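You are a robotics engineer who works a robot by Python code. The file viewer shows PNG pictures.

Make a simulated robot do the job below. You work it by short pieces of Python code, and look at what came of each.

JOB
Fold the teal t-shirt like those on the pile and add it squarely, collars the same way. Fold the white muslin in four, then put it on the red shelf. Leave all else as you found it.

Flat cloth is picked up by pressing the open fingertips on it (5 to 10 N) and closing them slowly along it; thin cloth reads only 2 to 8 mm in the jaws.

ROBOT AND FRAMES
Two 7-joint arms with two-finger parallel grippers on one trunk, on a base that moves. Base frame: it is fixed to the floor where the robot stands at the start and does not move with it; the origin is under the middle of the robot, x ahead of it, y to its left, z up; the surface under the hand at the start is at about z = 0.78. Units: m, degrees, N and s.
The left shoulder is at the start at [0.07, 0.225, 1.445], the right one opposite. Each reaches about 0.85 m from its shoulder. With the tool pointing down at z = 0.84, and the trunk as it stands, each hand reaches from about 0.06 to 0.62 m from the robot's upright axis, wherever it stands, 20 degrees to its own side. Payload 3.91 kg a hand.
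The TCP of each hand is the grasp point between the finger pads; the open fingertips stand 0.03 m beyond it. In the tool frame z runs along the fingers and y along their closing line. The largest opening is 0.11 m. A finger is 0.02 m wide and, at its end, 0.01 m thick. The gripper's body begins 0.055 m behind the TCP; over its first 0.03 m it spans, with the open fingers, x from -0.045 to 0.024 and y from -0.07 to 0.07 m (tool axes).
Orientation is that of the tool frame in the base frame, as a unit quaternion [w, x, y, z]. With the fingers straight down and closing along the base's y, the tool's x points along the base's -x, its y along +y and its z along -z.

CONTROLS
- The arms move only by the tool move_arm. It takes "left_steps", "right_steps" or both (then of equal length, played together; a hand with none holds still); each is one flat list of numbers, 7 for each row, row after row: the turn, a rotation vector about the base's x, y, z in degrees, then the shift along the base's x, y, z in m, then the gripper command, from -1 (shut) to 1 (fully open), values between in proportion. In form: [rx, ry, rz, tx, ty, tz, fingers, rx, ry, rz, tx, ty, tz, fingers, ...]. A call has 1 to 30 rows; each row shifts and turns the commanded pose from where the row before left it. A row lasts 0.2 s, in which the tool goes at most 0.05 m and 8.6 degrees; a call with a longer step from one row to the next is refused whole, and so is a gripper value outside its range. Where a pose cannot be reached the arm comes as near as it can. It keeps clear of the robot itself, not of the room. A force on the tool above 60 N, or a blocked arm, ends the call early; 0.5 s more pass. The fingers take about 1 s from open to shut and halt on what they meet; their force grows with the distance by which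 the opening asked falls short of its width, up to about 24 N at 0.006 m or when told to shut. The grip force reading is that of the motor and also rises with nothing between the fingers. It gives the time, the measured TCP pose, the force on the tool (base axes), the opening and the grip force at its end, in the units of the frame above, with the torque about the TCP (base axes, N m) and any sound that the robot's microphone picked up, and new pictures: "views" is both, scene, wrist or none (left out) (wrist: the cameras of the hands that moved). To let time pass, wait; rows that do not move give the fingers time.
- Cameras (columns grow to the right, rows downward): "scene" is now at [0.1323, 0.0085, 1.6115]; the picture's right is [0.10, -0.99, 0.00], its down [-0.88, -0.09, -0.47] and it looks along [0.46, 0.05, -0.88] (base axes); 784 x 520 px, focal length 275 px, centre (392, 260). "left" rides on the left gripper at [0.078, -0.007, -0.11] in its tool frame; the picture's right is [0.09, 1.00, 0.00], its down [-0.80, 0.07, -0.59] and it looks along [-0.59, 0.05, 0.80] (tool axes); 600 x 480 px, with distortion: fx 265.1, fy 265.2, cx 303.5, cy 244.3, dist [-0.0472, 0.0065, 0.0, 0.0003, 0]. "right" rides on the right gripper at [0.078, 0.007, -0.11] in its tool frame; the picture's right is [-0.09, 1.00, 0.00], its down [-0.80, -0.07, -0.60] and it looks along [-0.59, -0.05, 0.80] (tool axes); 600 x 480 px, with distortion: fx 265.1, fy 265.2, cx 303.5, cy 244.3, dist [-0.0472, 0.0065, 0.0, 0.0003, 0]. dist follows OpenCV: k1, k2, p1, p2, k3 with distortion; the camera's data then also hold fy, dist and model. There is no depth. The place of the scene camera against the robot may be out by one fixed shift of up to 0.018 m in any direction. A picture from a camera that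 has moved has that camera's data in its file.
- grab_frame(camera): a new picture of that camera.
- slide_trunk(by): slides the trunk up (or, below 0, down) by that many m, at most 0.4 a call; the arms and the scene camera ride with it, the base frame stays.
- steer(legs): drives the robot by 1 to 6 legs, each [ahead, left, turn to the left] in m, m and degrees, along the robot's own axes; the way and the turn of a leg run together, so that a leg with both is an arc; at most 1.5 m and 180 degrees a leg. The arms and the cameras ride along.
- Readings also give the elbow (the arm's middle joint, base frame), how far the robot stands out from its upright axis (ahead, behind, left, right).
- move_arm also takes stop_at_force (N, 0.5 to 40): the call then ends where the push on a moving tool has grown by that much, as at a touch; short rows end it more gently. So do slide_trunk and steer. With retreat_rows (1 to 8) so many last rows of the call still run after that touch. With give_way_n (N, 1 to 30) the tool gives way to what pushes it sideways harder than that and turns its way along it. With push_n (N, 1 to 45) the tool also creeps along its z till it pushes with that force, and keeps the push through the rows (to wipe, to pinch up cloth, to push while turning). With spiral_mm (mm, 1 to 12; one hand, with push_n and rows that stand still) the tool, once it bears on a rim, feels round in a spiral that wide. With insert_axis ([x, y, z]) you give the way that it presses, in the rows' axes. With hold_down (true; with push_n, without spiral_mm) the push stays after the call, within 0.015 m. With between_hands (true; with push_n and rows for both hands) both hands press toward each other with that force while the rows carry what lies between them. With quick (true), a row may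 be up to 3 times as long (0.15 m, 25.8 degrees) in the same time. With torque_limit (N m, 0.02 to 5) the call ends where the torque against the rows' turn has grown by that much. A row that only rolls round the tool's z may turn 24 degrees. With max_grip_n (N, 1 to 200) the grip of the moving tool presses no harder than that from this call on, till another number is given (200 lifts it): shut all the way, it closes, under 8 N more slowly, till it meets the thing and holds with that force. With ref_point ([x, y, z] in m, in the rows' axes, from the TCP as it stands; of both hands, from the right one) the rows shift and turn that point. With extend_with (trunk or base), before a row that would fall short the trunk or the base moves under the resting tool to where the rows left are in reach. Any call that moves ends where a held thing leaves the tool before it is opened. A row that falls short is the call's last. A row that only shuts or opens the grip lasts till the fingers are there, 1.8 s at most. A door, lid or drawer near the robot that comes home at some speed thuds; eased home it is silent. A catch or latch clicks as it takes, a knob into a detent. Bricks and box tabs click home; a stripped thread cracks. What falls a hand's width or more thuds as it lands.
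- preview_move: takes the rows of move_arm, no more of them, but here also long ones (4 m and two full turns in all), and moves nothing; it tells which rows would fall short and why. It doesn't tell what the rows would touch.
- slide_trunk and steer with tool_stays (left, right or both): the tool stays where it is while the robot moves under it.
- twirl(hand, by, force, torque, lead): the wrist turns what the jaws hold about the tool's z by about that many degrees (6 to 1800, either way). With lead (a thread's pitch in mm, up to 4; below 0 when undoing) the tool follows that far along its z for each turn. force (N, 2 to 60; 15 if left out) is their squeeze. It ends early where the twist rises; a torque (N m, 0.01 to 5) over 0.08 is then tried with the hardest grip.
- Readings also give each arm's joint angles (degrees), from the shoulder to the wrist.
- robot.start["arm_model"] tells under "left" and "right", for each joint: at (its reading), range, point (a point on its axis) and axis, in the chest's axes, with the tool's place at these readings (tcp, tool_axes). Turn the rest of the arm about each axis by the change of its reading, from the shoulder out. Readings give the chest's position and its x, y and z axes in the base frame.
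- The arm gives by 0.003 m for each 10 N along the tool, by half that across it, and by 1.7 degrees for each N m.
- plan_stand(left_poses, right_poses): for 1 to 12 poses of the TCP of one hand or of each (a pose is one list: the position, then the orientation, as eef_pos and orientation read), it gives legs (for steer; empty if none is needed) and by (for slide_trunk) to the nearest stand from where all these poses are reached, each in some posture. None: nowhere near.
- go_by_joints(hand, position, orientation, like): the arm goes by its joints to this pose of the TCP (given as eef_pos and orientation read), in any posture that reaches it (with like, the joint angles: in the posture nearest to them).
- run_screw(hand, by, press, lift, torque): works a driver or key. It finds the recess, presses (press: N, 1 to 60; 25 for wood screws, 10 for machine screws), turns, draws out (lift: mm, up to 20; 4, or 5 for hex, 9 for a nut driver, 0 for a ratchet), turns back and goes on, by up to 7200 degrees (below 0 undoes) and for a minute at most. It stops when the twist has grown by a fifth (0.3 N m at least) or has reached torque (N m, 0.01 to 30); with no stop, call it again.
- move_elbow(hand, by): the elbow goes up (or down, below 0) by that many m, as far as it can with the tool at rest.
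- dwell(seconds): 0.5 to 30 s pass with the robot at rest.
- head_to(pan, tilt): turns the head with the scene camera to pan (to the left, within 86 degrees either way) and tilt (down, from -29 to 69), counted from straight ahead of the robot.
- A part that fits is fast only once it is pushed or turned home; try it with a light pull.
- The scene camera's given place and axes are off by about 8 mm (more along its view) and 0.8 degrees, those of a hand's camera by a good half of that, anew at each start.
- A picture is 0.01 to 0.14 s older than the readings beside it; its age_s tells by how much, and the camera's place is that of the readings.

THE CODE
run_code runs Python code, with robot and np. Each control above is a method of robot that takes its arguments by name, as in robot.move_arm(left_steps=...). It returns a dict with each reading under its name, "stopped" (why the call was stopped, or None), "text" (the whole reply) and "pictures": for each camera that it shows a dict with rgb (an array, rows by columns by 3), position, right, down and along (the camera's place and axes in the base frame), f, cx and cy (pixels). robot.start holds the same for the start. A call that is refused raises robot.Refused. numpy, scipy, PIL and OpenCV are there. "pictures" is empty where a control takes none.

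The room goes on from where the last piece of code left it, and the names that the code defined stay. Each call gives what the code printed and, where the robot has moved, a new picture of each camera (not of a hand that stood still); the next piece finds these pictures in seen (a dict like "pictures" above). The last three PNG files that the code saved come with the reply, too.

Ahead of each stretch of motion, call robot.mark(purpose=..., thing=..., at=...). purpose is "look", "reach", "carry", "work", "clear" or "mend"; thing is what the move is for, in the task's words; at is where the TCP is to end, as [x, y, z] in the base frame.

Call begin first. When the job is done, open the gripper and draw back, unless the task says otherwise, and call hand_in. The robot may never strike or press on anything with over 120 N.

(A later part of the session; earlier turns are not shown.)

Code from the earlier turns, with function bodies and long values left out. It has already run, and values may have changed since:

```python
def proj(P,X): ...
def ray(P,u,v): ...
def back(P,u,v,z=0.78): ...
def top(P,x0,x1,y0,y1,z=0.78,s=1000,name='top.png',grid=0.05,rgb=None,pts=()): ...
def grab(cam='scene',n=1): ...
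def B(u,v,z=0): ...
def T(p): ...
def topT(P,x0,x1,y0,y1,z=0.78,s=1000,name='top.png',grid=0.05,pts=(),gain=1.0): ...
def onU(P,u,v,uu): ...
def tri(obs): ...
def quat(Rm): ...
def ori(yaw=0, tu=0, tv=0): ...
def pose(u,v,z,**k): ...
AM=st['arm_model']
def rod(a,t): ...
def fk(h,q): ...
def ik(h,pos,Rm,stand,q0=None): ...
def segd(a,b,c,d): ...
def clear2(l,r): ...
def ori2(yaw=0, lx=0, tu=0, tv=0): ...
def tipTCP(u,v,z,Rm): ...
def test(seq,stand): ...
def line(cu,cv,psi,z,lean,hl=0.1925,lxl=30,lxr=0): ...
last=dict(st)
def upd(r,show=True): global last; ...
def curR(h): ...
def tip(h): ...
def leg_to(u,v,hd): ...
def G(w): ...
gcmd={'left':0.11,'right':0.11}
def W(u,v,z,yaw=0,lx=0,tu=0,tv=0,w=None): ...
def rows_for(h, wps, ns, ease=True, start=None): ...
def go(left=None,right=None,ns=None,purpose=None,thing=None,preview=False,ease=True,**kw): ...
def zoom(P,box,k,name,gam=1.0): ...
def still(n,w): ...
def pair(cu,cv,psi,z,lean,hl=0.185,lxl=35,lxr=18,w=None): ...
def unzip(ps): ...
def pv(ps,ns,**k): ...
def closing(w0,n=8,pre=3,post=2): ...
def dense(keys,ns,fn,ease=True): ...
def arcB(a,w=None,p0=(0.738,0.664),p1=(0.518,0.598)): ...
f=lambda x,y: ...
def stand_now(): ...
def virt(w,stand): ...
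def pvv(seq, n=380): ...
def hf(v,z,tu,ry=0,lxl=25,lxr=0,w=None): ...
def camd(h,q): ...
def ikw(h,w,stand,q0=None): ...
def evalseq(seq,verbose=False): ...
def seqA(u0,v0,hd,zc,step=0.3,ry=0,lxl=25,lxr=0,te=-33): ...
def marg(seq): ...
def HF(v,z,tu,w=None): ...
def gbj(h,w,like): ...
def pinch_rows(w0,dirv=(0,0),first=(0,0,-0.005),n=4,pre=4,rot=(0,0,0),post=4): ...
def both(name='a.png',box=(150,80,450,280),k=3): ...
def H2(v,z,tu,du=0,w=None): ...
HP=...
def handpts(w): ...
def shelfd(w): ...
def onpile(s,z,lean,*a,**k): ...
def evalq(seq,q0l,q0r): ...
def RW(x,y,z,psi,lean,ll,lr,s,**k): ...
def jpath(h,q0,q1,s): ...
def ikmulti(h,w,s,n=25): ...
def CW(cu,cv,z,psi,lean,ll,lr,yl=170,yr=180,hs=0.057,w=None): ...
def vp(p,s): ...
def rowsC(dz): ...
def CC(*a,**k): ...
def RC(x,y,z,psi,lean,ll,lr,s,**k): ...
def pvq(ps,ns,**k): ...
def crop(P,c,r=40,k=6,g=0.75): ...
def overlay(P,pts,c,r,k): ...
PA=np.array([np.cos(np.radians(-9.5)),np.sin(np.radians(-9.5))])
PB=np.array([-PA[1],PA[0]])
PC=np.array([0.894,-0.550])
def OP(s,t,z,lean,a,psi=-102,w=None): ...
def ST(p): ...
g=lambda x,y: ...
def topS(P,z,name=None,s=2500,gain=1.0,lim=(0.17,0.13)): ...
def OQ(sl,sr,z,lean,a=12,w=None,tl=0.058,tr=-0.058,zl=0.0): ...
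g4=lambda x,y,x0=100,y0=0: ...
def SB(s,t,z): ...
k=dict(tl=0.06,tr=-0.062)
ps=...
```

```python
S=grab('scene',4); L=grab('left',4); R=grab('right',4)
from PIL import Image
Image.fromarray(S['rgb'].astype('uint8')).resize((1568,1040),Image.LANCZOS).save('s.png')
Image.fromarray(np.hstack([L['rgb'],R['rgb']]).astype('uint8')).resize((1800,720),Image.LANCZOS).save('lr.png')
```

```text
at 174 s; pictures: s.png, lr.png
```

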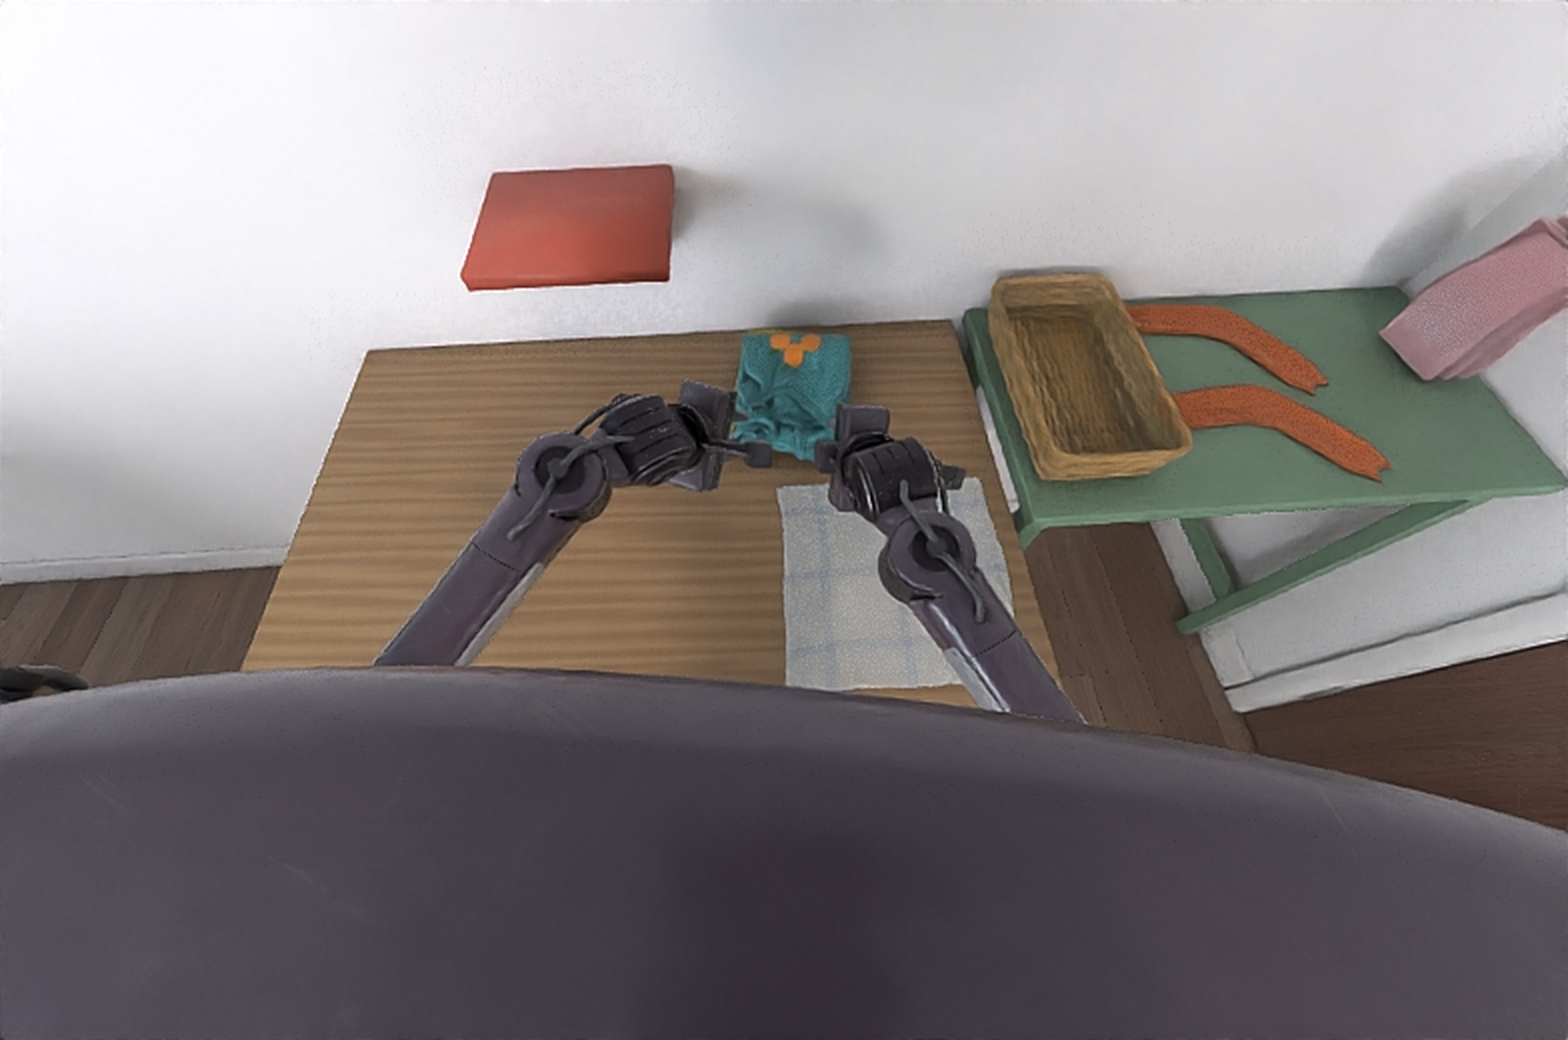

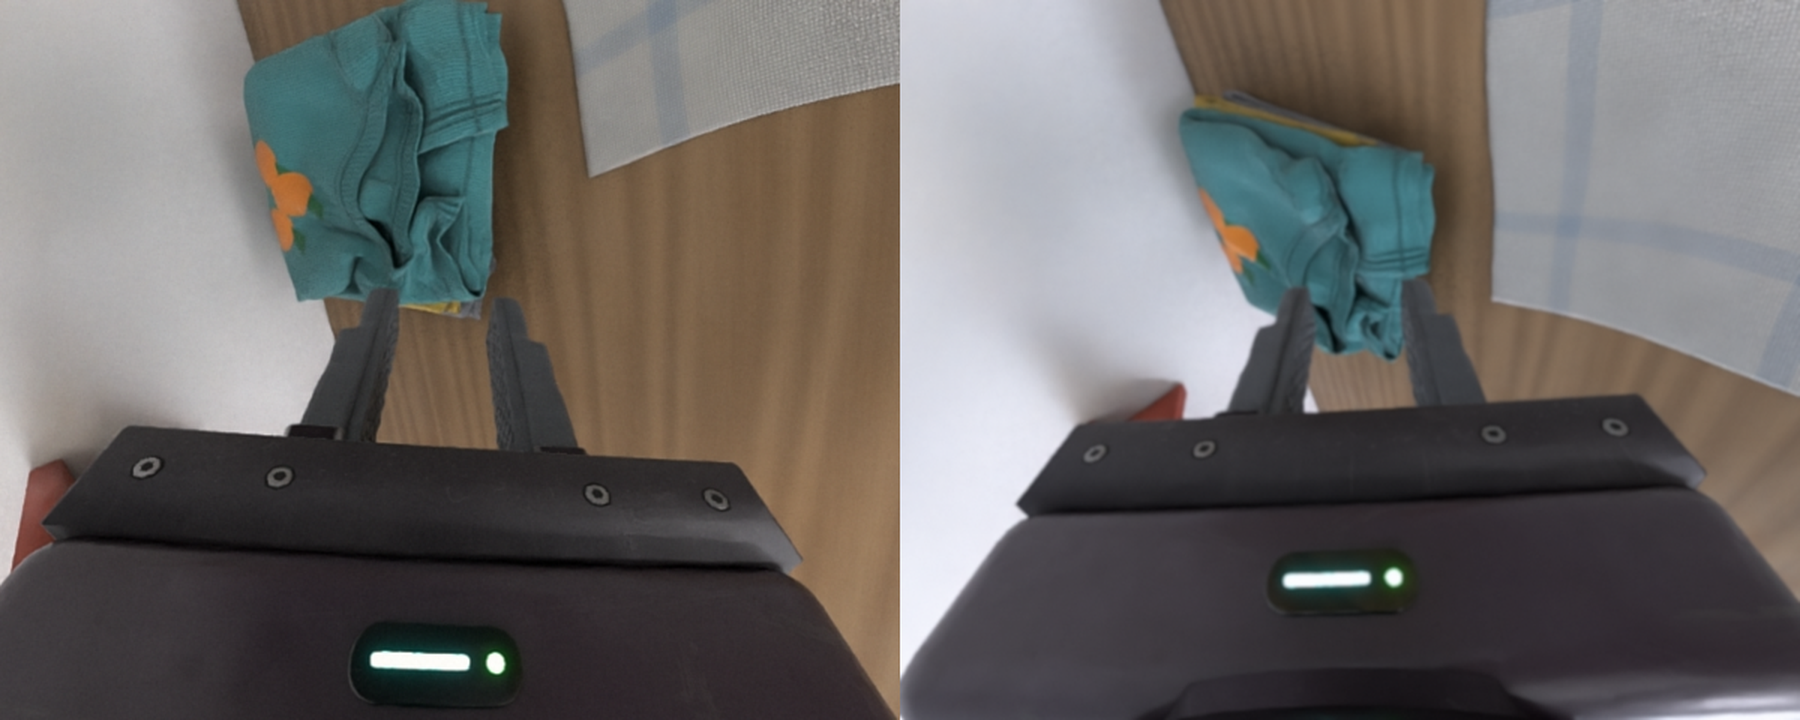

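```python
zoom(L,(140,0,380,240),4.5,'a.png',0.8); zoom(R,(160,40,390,260),4.5,'b.png',0.8); zoom(S,(345,150,445,245),10,'c.png',0.8)
print(last['text'])
```

```text
t: 173.5
left_eef_pos: [0.8386, -0.1613, 0.9271]
left_orientation: [0.22, -0.64, 0.678, -0.286]
left_force: [4.4, 0.0, -0.7]
left_torque: [-0.07, 0.43, -0.08]
left_grip_width: 0.0335
left_finger_force: 0.1
left_joint angles: [1.2, 22.9, -20.2, 108.1, -26.5, -53.7, 133.4]
left_elbow: [0.374, -0.034, 1.038]
right_eef_pos: [0.8647, -0.2948, 0.9253]
right_orientation: [-0.361, 0.738, -0.546, 0.161]
right_force: [0.7, 1.4, -1.0]
right_torque: [-0.14, -0.26, -0.08]
right_grip_width: 0.0338
right_finger_force: 0.0
right_joint angles: [1.1, 8.2, -34.9, 103.0, 12.1, -54.0, -70.5]
right_elbow: [0.487, -0.614, 1.018]
left joints allow a turn about the tool's z of: [360.0, -80.0]
right joints allow a turn about the tool's z of: [40.0, -250.0]
trunk travel left (down, up): [-0.811, 0.129]
robot x, y, heading: [0.3478, -0.3825, 11.3]
stands out: [0.57, 0.26, 0.41, 0.32]
chest position: [0.3504, -0.3798, 1.3159]
chest axes: [[0.9806, 0.196, -0.0029], [-0.196, 0.9806, -0.0005], [0.0027, 0.0011, 1.0]]
head pan, tilt: [5.8, 62.0]
at 174 s; pictures: a.png, b.png, c.png
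```

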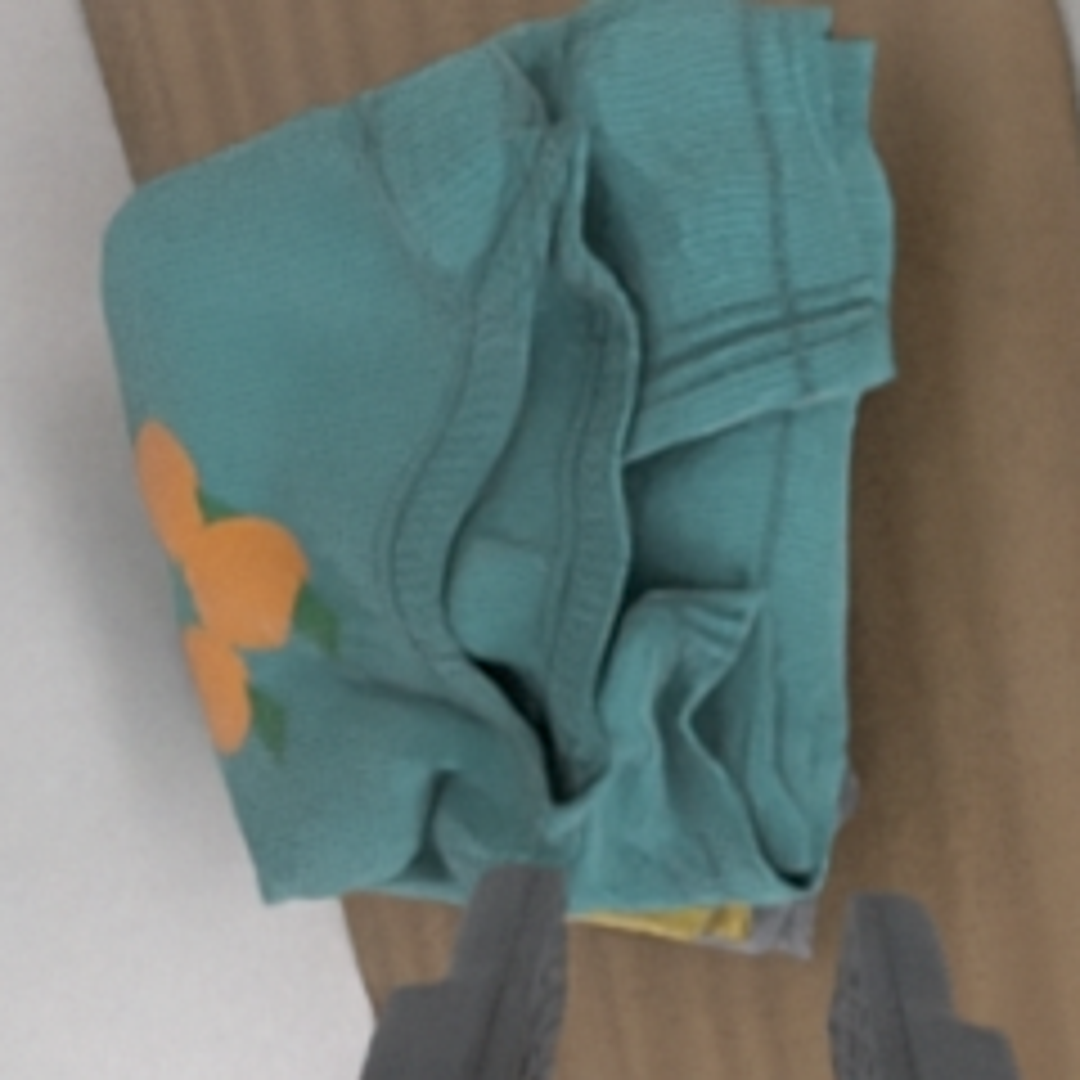

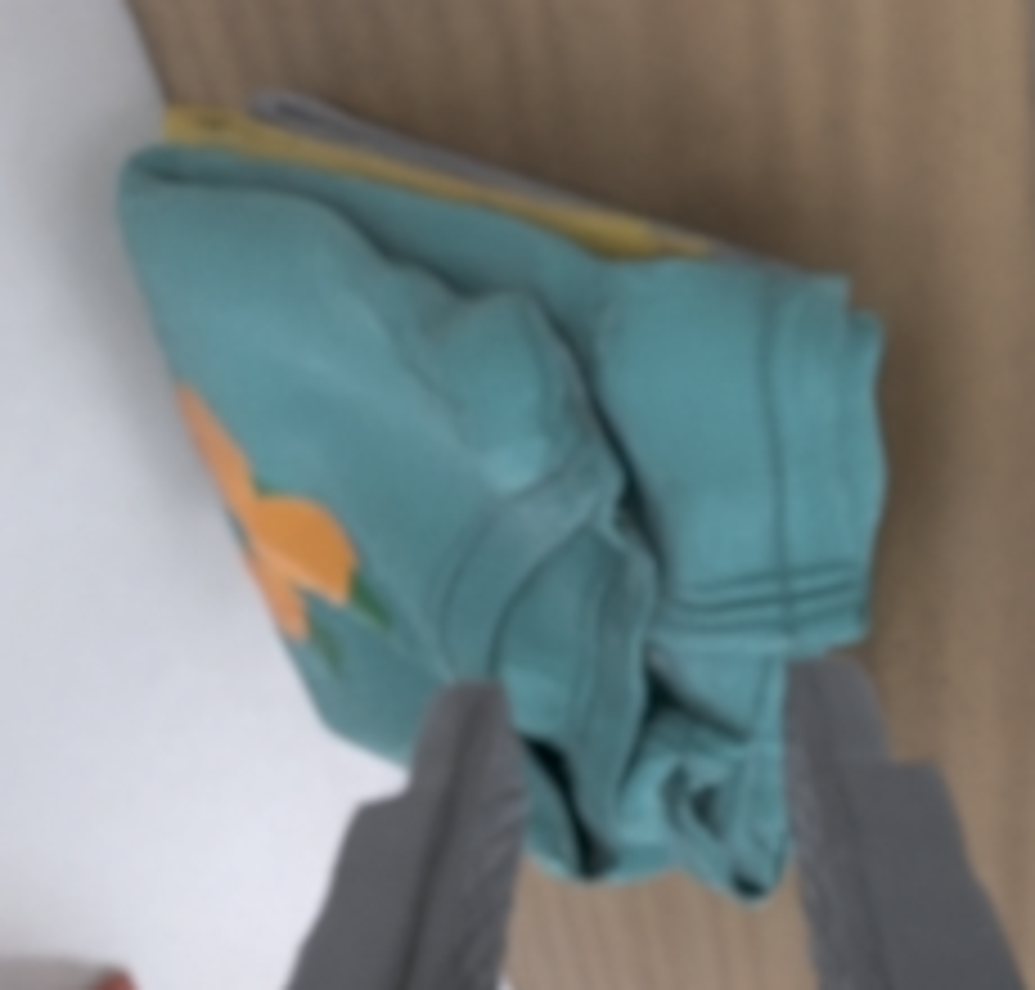

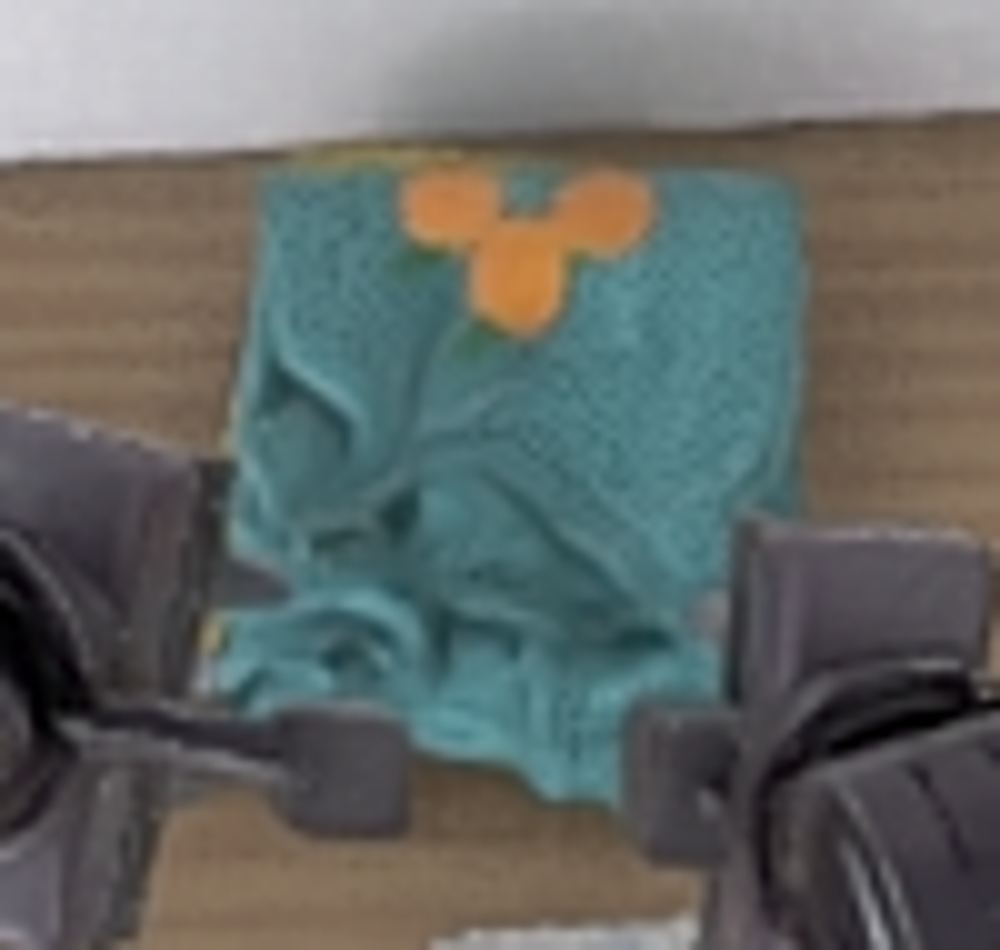

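```python
def ab(a,b):
    p=tri([(L,140+a[0]/4.5,a[1]/4.5),(R_,160+b[0]/4.5,40+b[1]/4.5)])
    e=[np.linalg.norm(proj(L,p)-[140+a[0]/4.5,a[1]/4.5]),np.linalg.norm(proj(R_,p)-[160+b[0]/4.5,40+b[1]/4.5])]
    return np.round(ST(T(p)),3),np.round(e,1)
R_=R
from scipy.spatial.transform import Rotation as R
for n,a,b in [('flap inner corner',(765,593),(752,745)),('left loop',(805,882),(752,892)),('flap crest',(650,592),(680,712)),('right flap inner corner',(892,380),(865,638)),
  ('hem R corner',(875,42),(880,315)),('hem R corner top',(830,8),(848,277)),('collar front mid',(440,590),(497,640)),('collar left',(560,805),(595,875)),('collar right',(560,130),(600,450)),
  ('back collar',(635,330),(655,570)),('print tip',(305,570),(358,575)),('leaf',(338,660),(390,630)),('fold R',(105,250),(120,195)),('fold L',(268,900),(325,725))]:
    print(n,*ab(a,b))
o=[topS(P,0.84,None,2600,1.25) for P in (L,R_,S)]
Image.fromarray(np.hstack(o)).save('t.png')
```

```text
flap inner corner [-0.112  0.016  0.828] [1.5 1.2]
left loop [-0.11   0.074  0.823] [1.5 1.2]
flap crest [-0.091  0.014  0.834] [4.7 3.9]
right flap inner corner [-0.135 -0.018  0.817] [0.9 0.8]
hem R corner [-0.123 -0.075  0.801] [0.8 0.8]
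hem R corner top [-0.116 -0.081  0.804] [1.9 1.9]
collar front mid [-0.039  0.009  0.847] [4.7 4. ]
collar left [-0.085  0.052  0.862] [3.2 2.5]
collar right [-0.094 -0.06   0.849] [3.5 3.1]
back collar [-0.096 -0.031  0.84 ] [2.3 2. ]
print tip [0.003 0.001 0.856] [3.2 2.7]
leaf [0.003 0.022 0.851] [3.1 2.7]
fold R [ 0.071 -0.08   0.854] [4.  3.8]
fold L [0.064 0.086 0.853] [2.6 2.1]
at 174 s; pictures: none, as the robot has not moved
```

View t.png

```text
The path t.png is not an absolute path, it should start with `/`. Maybe you meant /t.png?
```

```python
Image.fromarray(np.hstack(o)).save('t2.png')
import os; print(os.getcwd())
```

```text
/workdir/runs/start0
at 174 s; pictures: none, as the robot has not moved
```

View /workdir/runs/start0/t2.png

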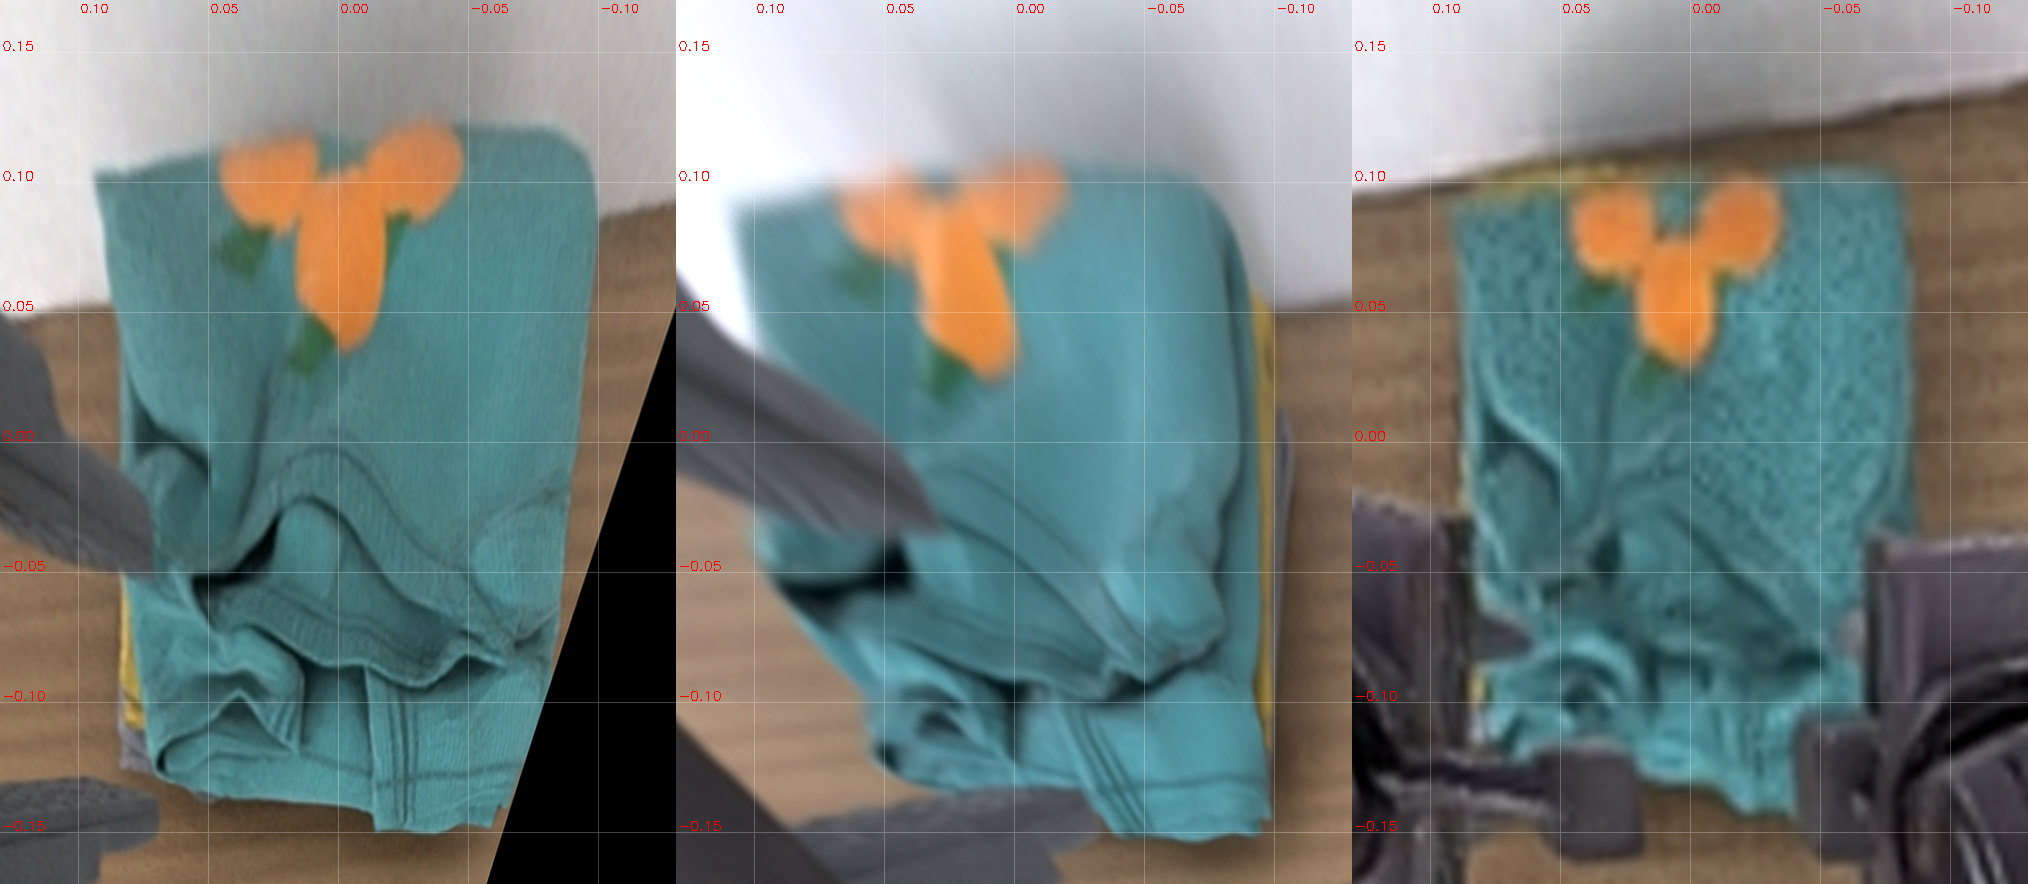

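```python
print(len(HP), np.min(HP,0), np.max(HP,0)); print(AM['left']['range'],AM['right']['range'])
print('cams',np.round(ST(T(L['position'])),3),np.round(ST(T(R_['position'])),3),np.round(ST(T(S['position'])),3))
p=tri([(L,393.3,118.7),(R_,395.3,199.3)]); print('muslin corner',T(p),T(back(L,393.3,118.7,0.782)),T(back(R_,395.3,199.3,0.782)),T(back(S,389,243,0.782)))
def PW(s,t,z,lean,side,w=None,yaw=80.5):
    # closing along the pile axis; lean = wrist toward robot; side>0 = wrist to the right
    c=PC+PA*s+PB*t; w_=W(c[0],c[1],z,yaw,side,0,0,w)
    ax=B(-np.sin(np.radians(yaw-90)),np.cos(np.radians(yaw-90)),0)
    w_['R']=rod(ax,-np.radians(lean))@w_['R']; return w_
from scipy.spatial.distance import cdist
st=stand_now(); ql,qr=last['left_joint angles'],last['right_joint angles']
for ll,sl,lr,sr in [(18,-20,45,25),(18,-25,45,30),(25,-25,50,25),(18,-15,45,35)]:
    a=PW(-0.062,0.048,0.835,ll,sl); b=PW(0.04,0.035,0.83,lr,sr)
    print(ll,sl,lr,sr,'fingers',T(a['R'][:,2]).round(2),T(b['R'][:,2]).round(2),'hand gap %.3f'%cdist(handpts(a),handpts(b)).min(),'shelf r %.3f'%shelfd(b))
    evalq([(a,b,st)],ql,qr)
```

```text
57 [-0.06 -0.1  -0.27] [0.115 0.1   0.   ]
[[-66.0, 170.0], [-23.0, 147.0], [-147.0, 147.0], [2.0, 144.0], [-84.0, 84.0], [-115.0, 115.0], [-172.0, 172.0]] [[-66.0, 170.0], [-23.0, 147.0], [-147.0, 147.0], [2.0, 144.0], [-84.0, 84.0], [-115.0, 115.0], [-172.0, 172.0]]
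cams [-0.271  0.018  1.018] [-0.254 -0.169  0.985] [-0.579 -0.041  1.483]
muslin corner [ 0.73328244 -0.51203041  0.78136958] [ 0.73283689 -0.51193667  0.782     ] [ 0.73309649 -0.5125044   0.782     ] [ 0.74310979 -0.51636726  0.782     ]
18 -20 45 25 fingers [ 0.23 -0.39 -0.89] [ 0.7   0.31 -0.64] hand gap 0.018 shelf r 0.124
l e0.000 [ 29 -14  16  60 -11 -71  88] cam0.151 r e0.019 [  60  -17 -144    7   -1    9   59] cam0.179 clr 0.194 shelf 0.017
18 -25 45 30 fingers [ 0.21 -0.46 -0.86] [ 0.69  0.39 -0.61] hand gap 0.026 shelf r 0.135
l e0.000 [ 31 -12  21  56 -25 -71  96] cam0.156 r e0.022 [  54  -20   46    6   -1  -18 -131] cam0.182 clr 0.225 shelf 0.006
25 -25 50 25 fingers [ 0.31 -0.48 -0.82] [ 0.75  0.3  -0.58] hand gap 0.019 shelf r 0.123
l e0.000 [ 27  -4  10  59 -41 -58 116] cam0.174 r e0.017 [ 51 -19   6   7  -5  -9 -95] cam0.177 clr 0.209 shelf 0.031
18 -15 45 35 fingers [ 0.25 -0.3  -0.92] [ 0.67  0.47 -0.58] hand gap 0.027 shelf r 0.145
l e0.000 [ 28 -11   7  61 -10 -71  95] cam0.156 r e0.026 [  55  -20   60    7   -1  -23 -146] cam0.185 clr 0.209 shelf 0.023
at 174 s; pictures: none, as the robot has not moved
```

```python
topT(S,0.38,0.80,-0.90,-0.45,z=0.782,s=2000,name='m.png')
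def F1(u,z,lean,w=None,sl=0,sr=0,vl=-0.532,vr=-0.797):
    return W(u,vl,z,90,sl,0,-lean,w),W(u,vr,z,90,sr,0,-lean,w)
keys=[(0.72,0.783,0),(0.65,0.87,10),(0.57,0.92,20),(0.48,0.86,32),(0.42,0.795,40),(0.39,0.80,40)]
for st in [(0.10,-0.62,0,1.316),(0.06,-0.62,0,1.316),(0.06,-0.62,0,1.26),(0.08,-0.55,-10,1.316),(0.05,-0.52,-12,1.28)]:
    print(st); evalq([(*F1(*k),st) for k in keys],[20,0,10,70,-10,-70,90],[20,0,-10,70,10,-70,-90])
```

```text
(0.1, -0.62, 0, 1.316)
l e0.000 [ 46  -9 -10  27  -4 -73 108] cam0.163 r e0.000 [ 40  -3  -4  37  -4 -77 -81] cam0.141 clr 0.265 shelf 0.128
l e0.000 [ 17  -3 -19  84  -1 -92 109] cam0.152 r e0.000 [ 14   0  -7  88   0 -92 -83] cam0.131 clr 0.265 shelf 0.153
l e0.000 [  3   9 -28 112   0 -93 119] cam0.158 r e0.000 [ -5   5 -11 117   2 -91 -80] cam0.129 clr 0.265 shelf 0.246
l e0.000 [ 20  45 -75 121   4 -75 165] cam0.185 r e0.000 [-28  27 -24 126  18 -61 -71] cam0.146 clr 0.265 shelf 0.363
l e0.000 [ -7  33 -74 110  61 -47 110] cam0.175 r e0.000 [-40  28 -30 118  31 -34 -75] cam0.165 clr 0.265 shelf 0.450
l e0.000 [-36  18 -46 114  49 -31  90] cam0.172 r e0.000 [-53  10 -17 121  19 -27 -90] cam0.173 clr 0.265 shelf 0.478
(0.06, -0.62, 0, 1.316)
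l e0.019 [ 58 -11  -7   7   0 -62 103] cam0.166 r e0.010 [ 58  -4  -2   7   0 -63 -85] cam0.154 clr 0.272 shelf 0.128
l e0.000 [ 25  -5 -16  73  -2 -89 109] cam0.154 r e0.000 [ 39  13 -19  61 -80 -69   0] cam0.108 clr 0.265 shelf 0.153
l e0.000 [  8   6 -25 105   0 -92 116] cam0.156 r e0.000 [  2   3 -10 109   1 -91 -81] cam0.130 clr 0.265 shelf 0.246
l e0.000 [  9  38 -59 116   6 -73 150] cam0.182 r e0.000 [-21  25 -21 121   7 -64 -64] cam0.139 clr 0.265 shelf 0.363
l e0.000 [ -9  30 -64 108  52 -48 110] cam0.175 r e0.000 [-34  26 -28 115  26 -38 -74] cam0.163 clr 0.265 shelf 0.450
l e0.000 [-42  -1 -29 113  33 -28  76] cam0.168 r e0.000 [-46   9 -16 119  18 -32 -90] cam0.172 clr 0.257 shelf 0.478
(0.06, -0.62, 0, 1.26)
l e0.001 [ 62 -12  -6   7   0 -70 103] cam0.161 r e0.000 [ 51  -3  -3  28  -4 -80 -82] cam0.140 clr 0.265 shelf 0.128
l e0.000 [ 27  -5 -16  80   0 -97 107] cam0.146 r e0.000 [ 24  -1  -6  84   1 -98 -85] cam0.128 clr 0.265 shelf 0.153
l e0.000 [  12    4  -25  110    2 -101  113] cam0.148 r e0.000 [   6    3  -10  114    3 -100  -83] cam0.125 clr 0.265 shelf 0.246
l e0.000 [  5  35 -48 124  -3 -81 149] cam0.179 r e0.000 [-21  24 -17 129   0 -73 -61] cam0.130 clr 0.265 shelf 0.363
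l e0.000 [  55   38 -127  120   40  -77  169] cam0.185 r e0.000 [-35  30 -29 126  30 -46 -77] cam0.160 clr 0.265 shelf 0.450
l e0.000 [  64   29 -143  122   56  -82  169] cam0.182 r e0.000 [-49  10 -18 129  23 -39 -94] cam0.171 clr 0.265 shelf 0.478
(0.08, -0.55, -10, 1.316)
l e0.000 [ 45  -6  -8  28  -4 -74 113] cam0.166 r e0.022 [ 58  -7  -5   7   0 -62 -91] cam0.159 clr 0.266 shelf 0.128
l e0.000 [ 18  -1 -17  83  -1 -92 117] cam0.157 r e0.000 [  29   -8  -11   67   44  -86 -131] cam0.169 clr 0.223 shelf 0.153
l e0.000 [  6  11 -29 111  -1 -95 131] cam0.163 r e0.000 [  5  -1  -8 106   1 -91 -93] cam0.141 clr 0.265 shelf 0.246
l e0.000 [ 22  41 -77 118  10 -82 169] cam0.183 r e0.000 [-22  11  -7 119 -12 -63 -74] cam0.147 clr 0.265 shelf 0.363
l e0.000 [  49   24 -133  106   58  -84  169] cam0.181 r e0.000 [-36  18 -12 115   2 -36 -79] cam0.166 clr 0.265 shelf 0.450
l e0.001 [  53   15 -144  107   70  -91  169] cam0.177 r e0.000 [-43  18 -10 118   2 -34 -80] cam0.167 clr 0.265 shelf 0.478
(0.05, -0.52, -12, 1.28)
l e0.000 [ 60  -8  -5   8  -2 -69 113] cam0.168 r e0.038 [ 62  -7  -4   7   0 -63 -94] cam0.160 clr 0.267 shelf 0.128
l e0.000 [ 25  -3 -16  79   0 -95 118] cam0.155 r e0.000 [ 34  -5  -5  65  -2 -90 -93] cam0.141 clr 0.265 shelf 0.153
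l e0.000 [  13    8  -28  107    0 -100  130] cam0.159 r e0.000 [ 14  -3  -5 100   2 -95 -98] cam0.142 clr 0.262 shelf 0.246
l e0.000 [ 17  34 -62 118  -2 -87 169] cam0.180 r e0.000 [-15  -5   2 117 -12 -71 -94] cam0.155 clr 0.264 shelf 0.363
l e0.000 [  49   27 -122  110   49  -87  169] cam0.180 r e0.000 [-30  22  -9 117  -9 -43 -70] cam0.158 clr 0.265 shelf 0.450
l e0.000 [  55   20 -134  111   62  -94  169] cam0.176 r e0.000 [-36  22  -7 121  -8 -41 -71] cam0.160 clr 0.265 shelf 0.478
at 174 s; pictures: m.png
```

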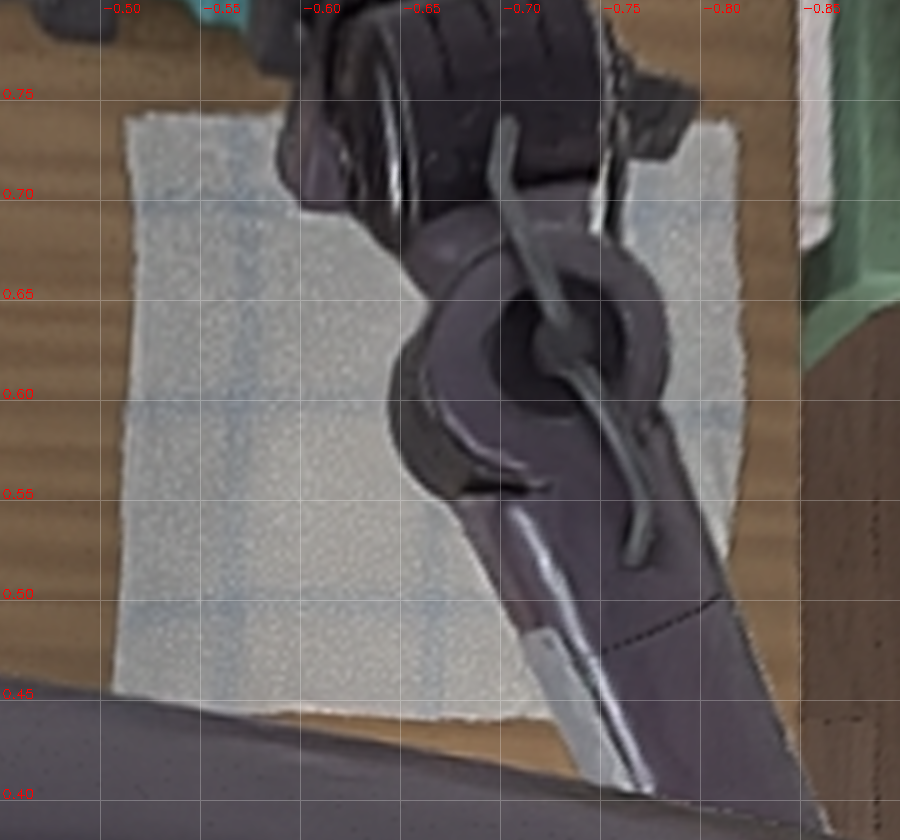

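```python
pics={k:v for k,v in globals().items() if isinstance(v,dict) and 'rgb' in v and 'position' in v}
for k,v in pics.items():
    if v['rgb'].shape[1]==784: print(k,T(v['position']).round(2),T(v['along']).round(2))
for z in (0.75,0.8,0.85,0.9): print(z,[T(back(S,x/2,y/2,z))[:2].round(3) for x,y in [(1030,455),(1040,478),(990,290),(1190,440),(1030,525)]])
P0=robot.start['pictures']['scene']
zoom(P0,(500,100,784,420),3,'a.png'); zoom(S,(460,110,640,290),5,'b.png')
```

```text
S0 [ 0.13 -0.04  1.61] [ 0.45 -0.12 -0.88]
S1 [ 0.3  -0.25  1.61] [ 0.47  0.   -0.88]
S2 [ 0.3  -0.25  1.46] [ 0.47  0.   -0.88]
S [ 0.32 -0.49  1.48] [ 0.47 -0.03 -0.88]
S3 [ 0.32 -0.5   1.48] [ 0.46 -0.03 -0.88]
S4 [ 0.32 -0.5   1.48] [ 0.46 -0.03 -0.89]
S5 [ 0.32 -0.49  1.48] [ 0.46 -0.03 -0.88]
S6 [ 0.32 -0.5   1.48] [ 0.47 -0.03 -0.88]
S7 [ 0.32 -0.49  1.48] [ 0.47 -0.03 -0.88]
0.75 [array([ 0.792, -0.926]), array([ 0.748, -0.929]), array([ 1.176, -0.956]), array([ 0.803, -1.195]), array([ 0.668, -0.89 ])]
0.8 [array([ 0.76 , -0.896]), array([ 0.719, -0.899]), array([ 1.118, -0.925]), array([ 0.769, -1.147]), array([ 0.644, -0.863])]
0.85 [array([ 0.727, -0.867]), array([ 0.689, -0.87 ]), array([ 1.059, -0.893]), array([ 0.736, -1.099]), array([ 0.62 , -0.836])]
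0.9 [array([ 0.695, -0.837]), array([ 0.66, -0.84]), array([ 1.   , -0.862]), array([ 0.703, -1.051]), array([ 0.596, -0.809])]
at 174 s; pictures: a.png, b.png
```

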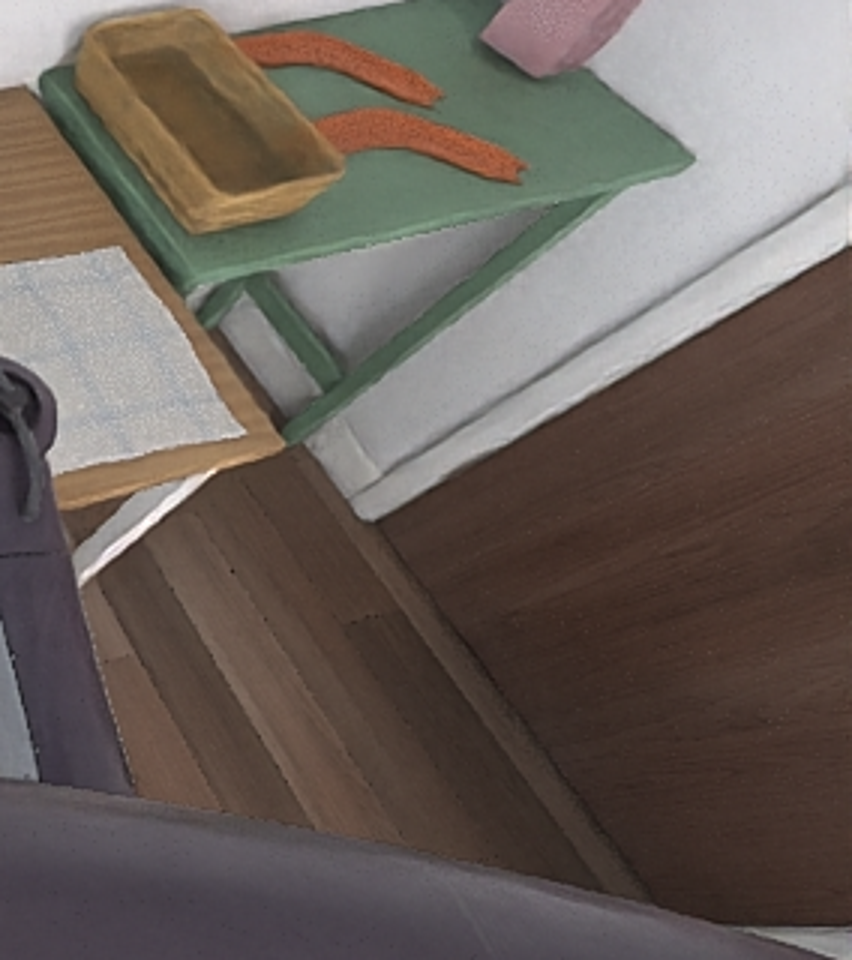

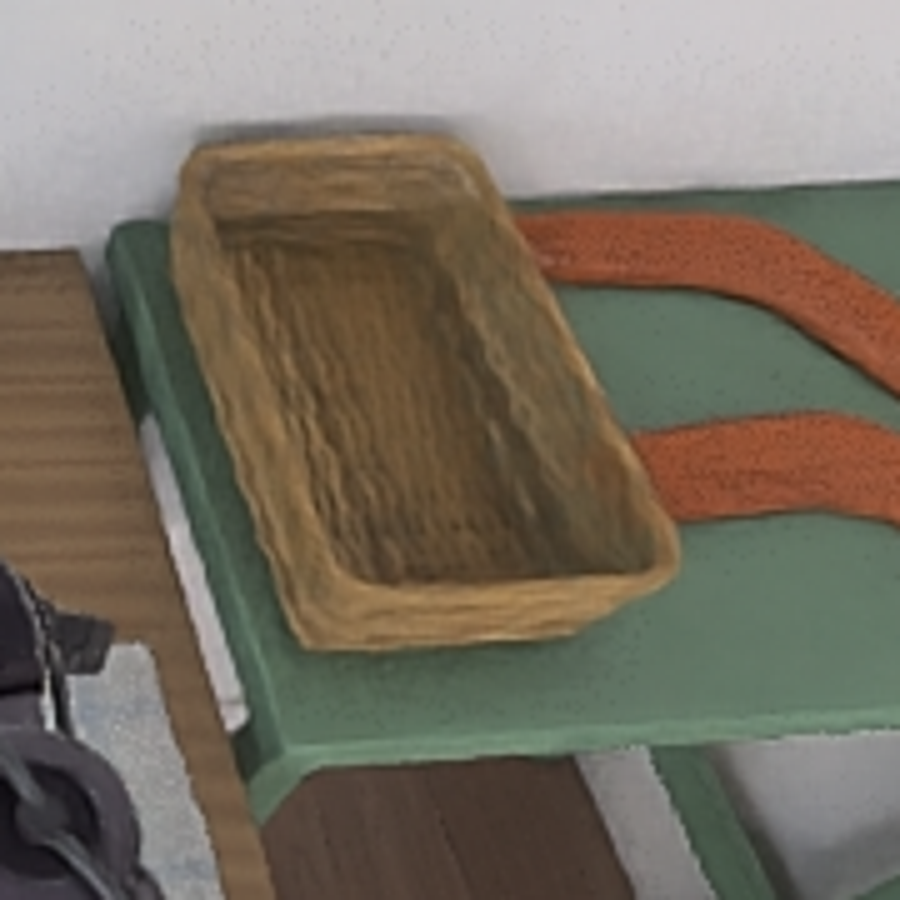

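```python
for n,a,b in [('rim NR',(345,168),(678,555)),('rim NL',(218,203),(330,592)),('green corner',(188,278),(283,750)),('rim FL',(88,18),(195,150)),('muslin FR',(122,246),(150,645))]:
    print(n,T(tri([(P0,500+a[0]/3,100+a[1]/3),(S,460+b[0]/5,110+b[1]/5)])).round(3))
print('muslin in P0',[T(back(P0,500+x/3,100+y/3,0.782)).round(3) for x,y in [(122,246),(247,436),(285,445)]])
print(np.round(HP[HP[:,0]>0.06],3))
```

```text
rim NR [ 0.709 -1.072  0.878]
rim NL [ 0.69  -0.87   0.891]
green corner [ 0.659 -0.879  0.783]
rim FL [ 1.035 -0.885  0.895]
muslin FR [ 0.726 -0.815  0.794]
muslin in P0 [array([ 0.732, -0.826,  0.782]), array([ 0.427, -0.816,  0.782]), array([ 0.405, -0.852,  0.782])]
[[ 0.07  -0.025 -0.12 ]
 [ 0.07  -0.025 -0.165]
 [ 0.07   0.025 -0.12 ]
 [ 0.07   0.025 -0.165]
 [ 0.115 -0.025 -0.12 ]
 [ 0.115 -0.025 -0.165]
 [ 0.115  0.025 -0.12 ]
 [ 0.115  0.025 -0.165]]
at 174 s; pictures: none, as the robot has not moved
```

```python
st=stand_now(); ST1=(0.12,-0.62,0,st[3])
a=PW(-0.063,0.052,0.888,19,-8,0.055,yaw=88)
b=virt(W(0.715,-0.80,0.90,90,-15,0,-6,0.034),ST1); print(b['p'])
evalq([(a,b,st),(PW(-0.063,0.052,0.835,19,-8,0.055,yaw=88),b,st)],last['left_joint angles'],last['right_joint angles'])
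ok=pv([(a,b)],[8])
if ok: go([a],[b],[8],purpose=None,preview=True)
```

```text
[ 0.74113363 -0.76200437  0.9       ]
l e0.000 [ 27  -5  -8  71  -5 -78 111] cam0.162 r e0.000 [ 31   5 -23  73  -1 -99 -70] cam0.114 clr 0.251 shelf 0.015
l e0.000 [ 27  -4  -9  63  -7 -70 114] cam0.168 r e0.000 [ 31   5 -23  73  -1 -99 -70] cam0.114 clr 0.260 shelf 0.032
every row is in reach
left rows 8 max step 0.017 m 4.5 deg
right rows 8 max step 0.026 m 7.2 deg
every row is in reach
at 174 s; pictures: scene
```

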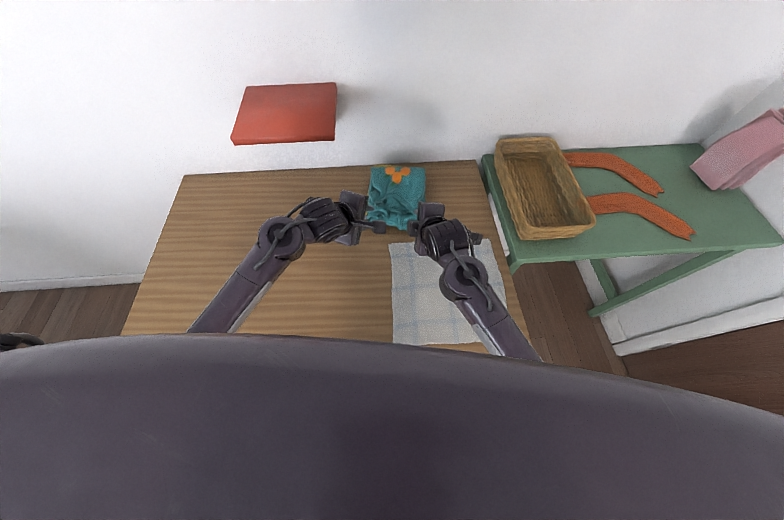

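```python
a=PW(-0.063,0.052,0.886,19,0,0.055,yaw=88)
b=virt(W(0.715,-0.80,0.88,90,-15,0,-14,0.034),ST1)
evalq([(a,b,st)],last['left_joint angles'],last['right_joint angles'])
if pv([(a,b)],[8]):
    robot.mark(purpose='mend',thing='teal t-shirt',at=[float(x) for x in B(*a['p'])-0.03*a['R'][:,2]])
    go([a],[b],[8])
    L=grab('left',4); R_=grab('right',4); S=grab('scene',4)
    zoom(L,(130,0,450,290),3.5,'a.png',0.8)
    Image.fromarray(np.hstack([topS(P,0.845,None,2600,1.25) for P in (L,S)])).save('t.png')
```

```text
l e0.000 [ 30  -1 -19  68  -3 -80 120] cam0.166 r e0.000 [ 26   9 -27  78  -2 -91 -64] cam0.116 clr 0.222 shelf 0.035
every row is in reach
left rows 8 max step 0.017 m 5.0 deg
right rows 8 max step 0.026 m 6.3 deg
t 176.1 stopped None
left tip(T) [ 0.8414 -0.4882  0.8852] F [2.6, -0.9, -0.1] w 0.0535 ff 0.1 q [31.4, 1.7, -19.6, 69.1, -22.0, -80.5, 137.8]
right tip(T) [ 0.7419 -0.7623  0.8799] F [-0.4, 0.6, 0.4] w 0.0338 ff 0.0 q [25.0, 9.8, -28.7, 80.0, 8.8, -91.8, -72.3]
stand [ 0.186 -0.482] -9.9 chest z 1.3159
at 176 s; pictures: scene, right, left, a.png, t.png
```

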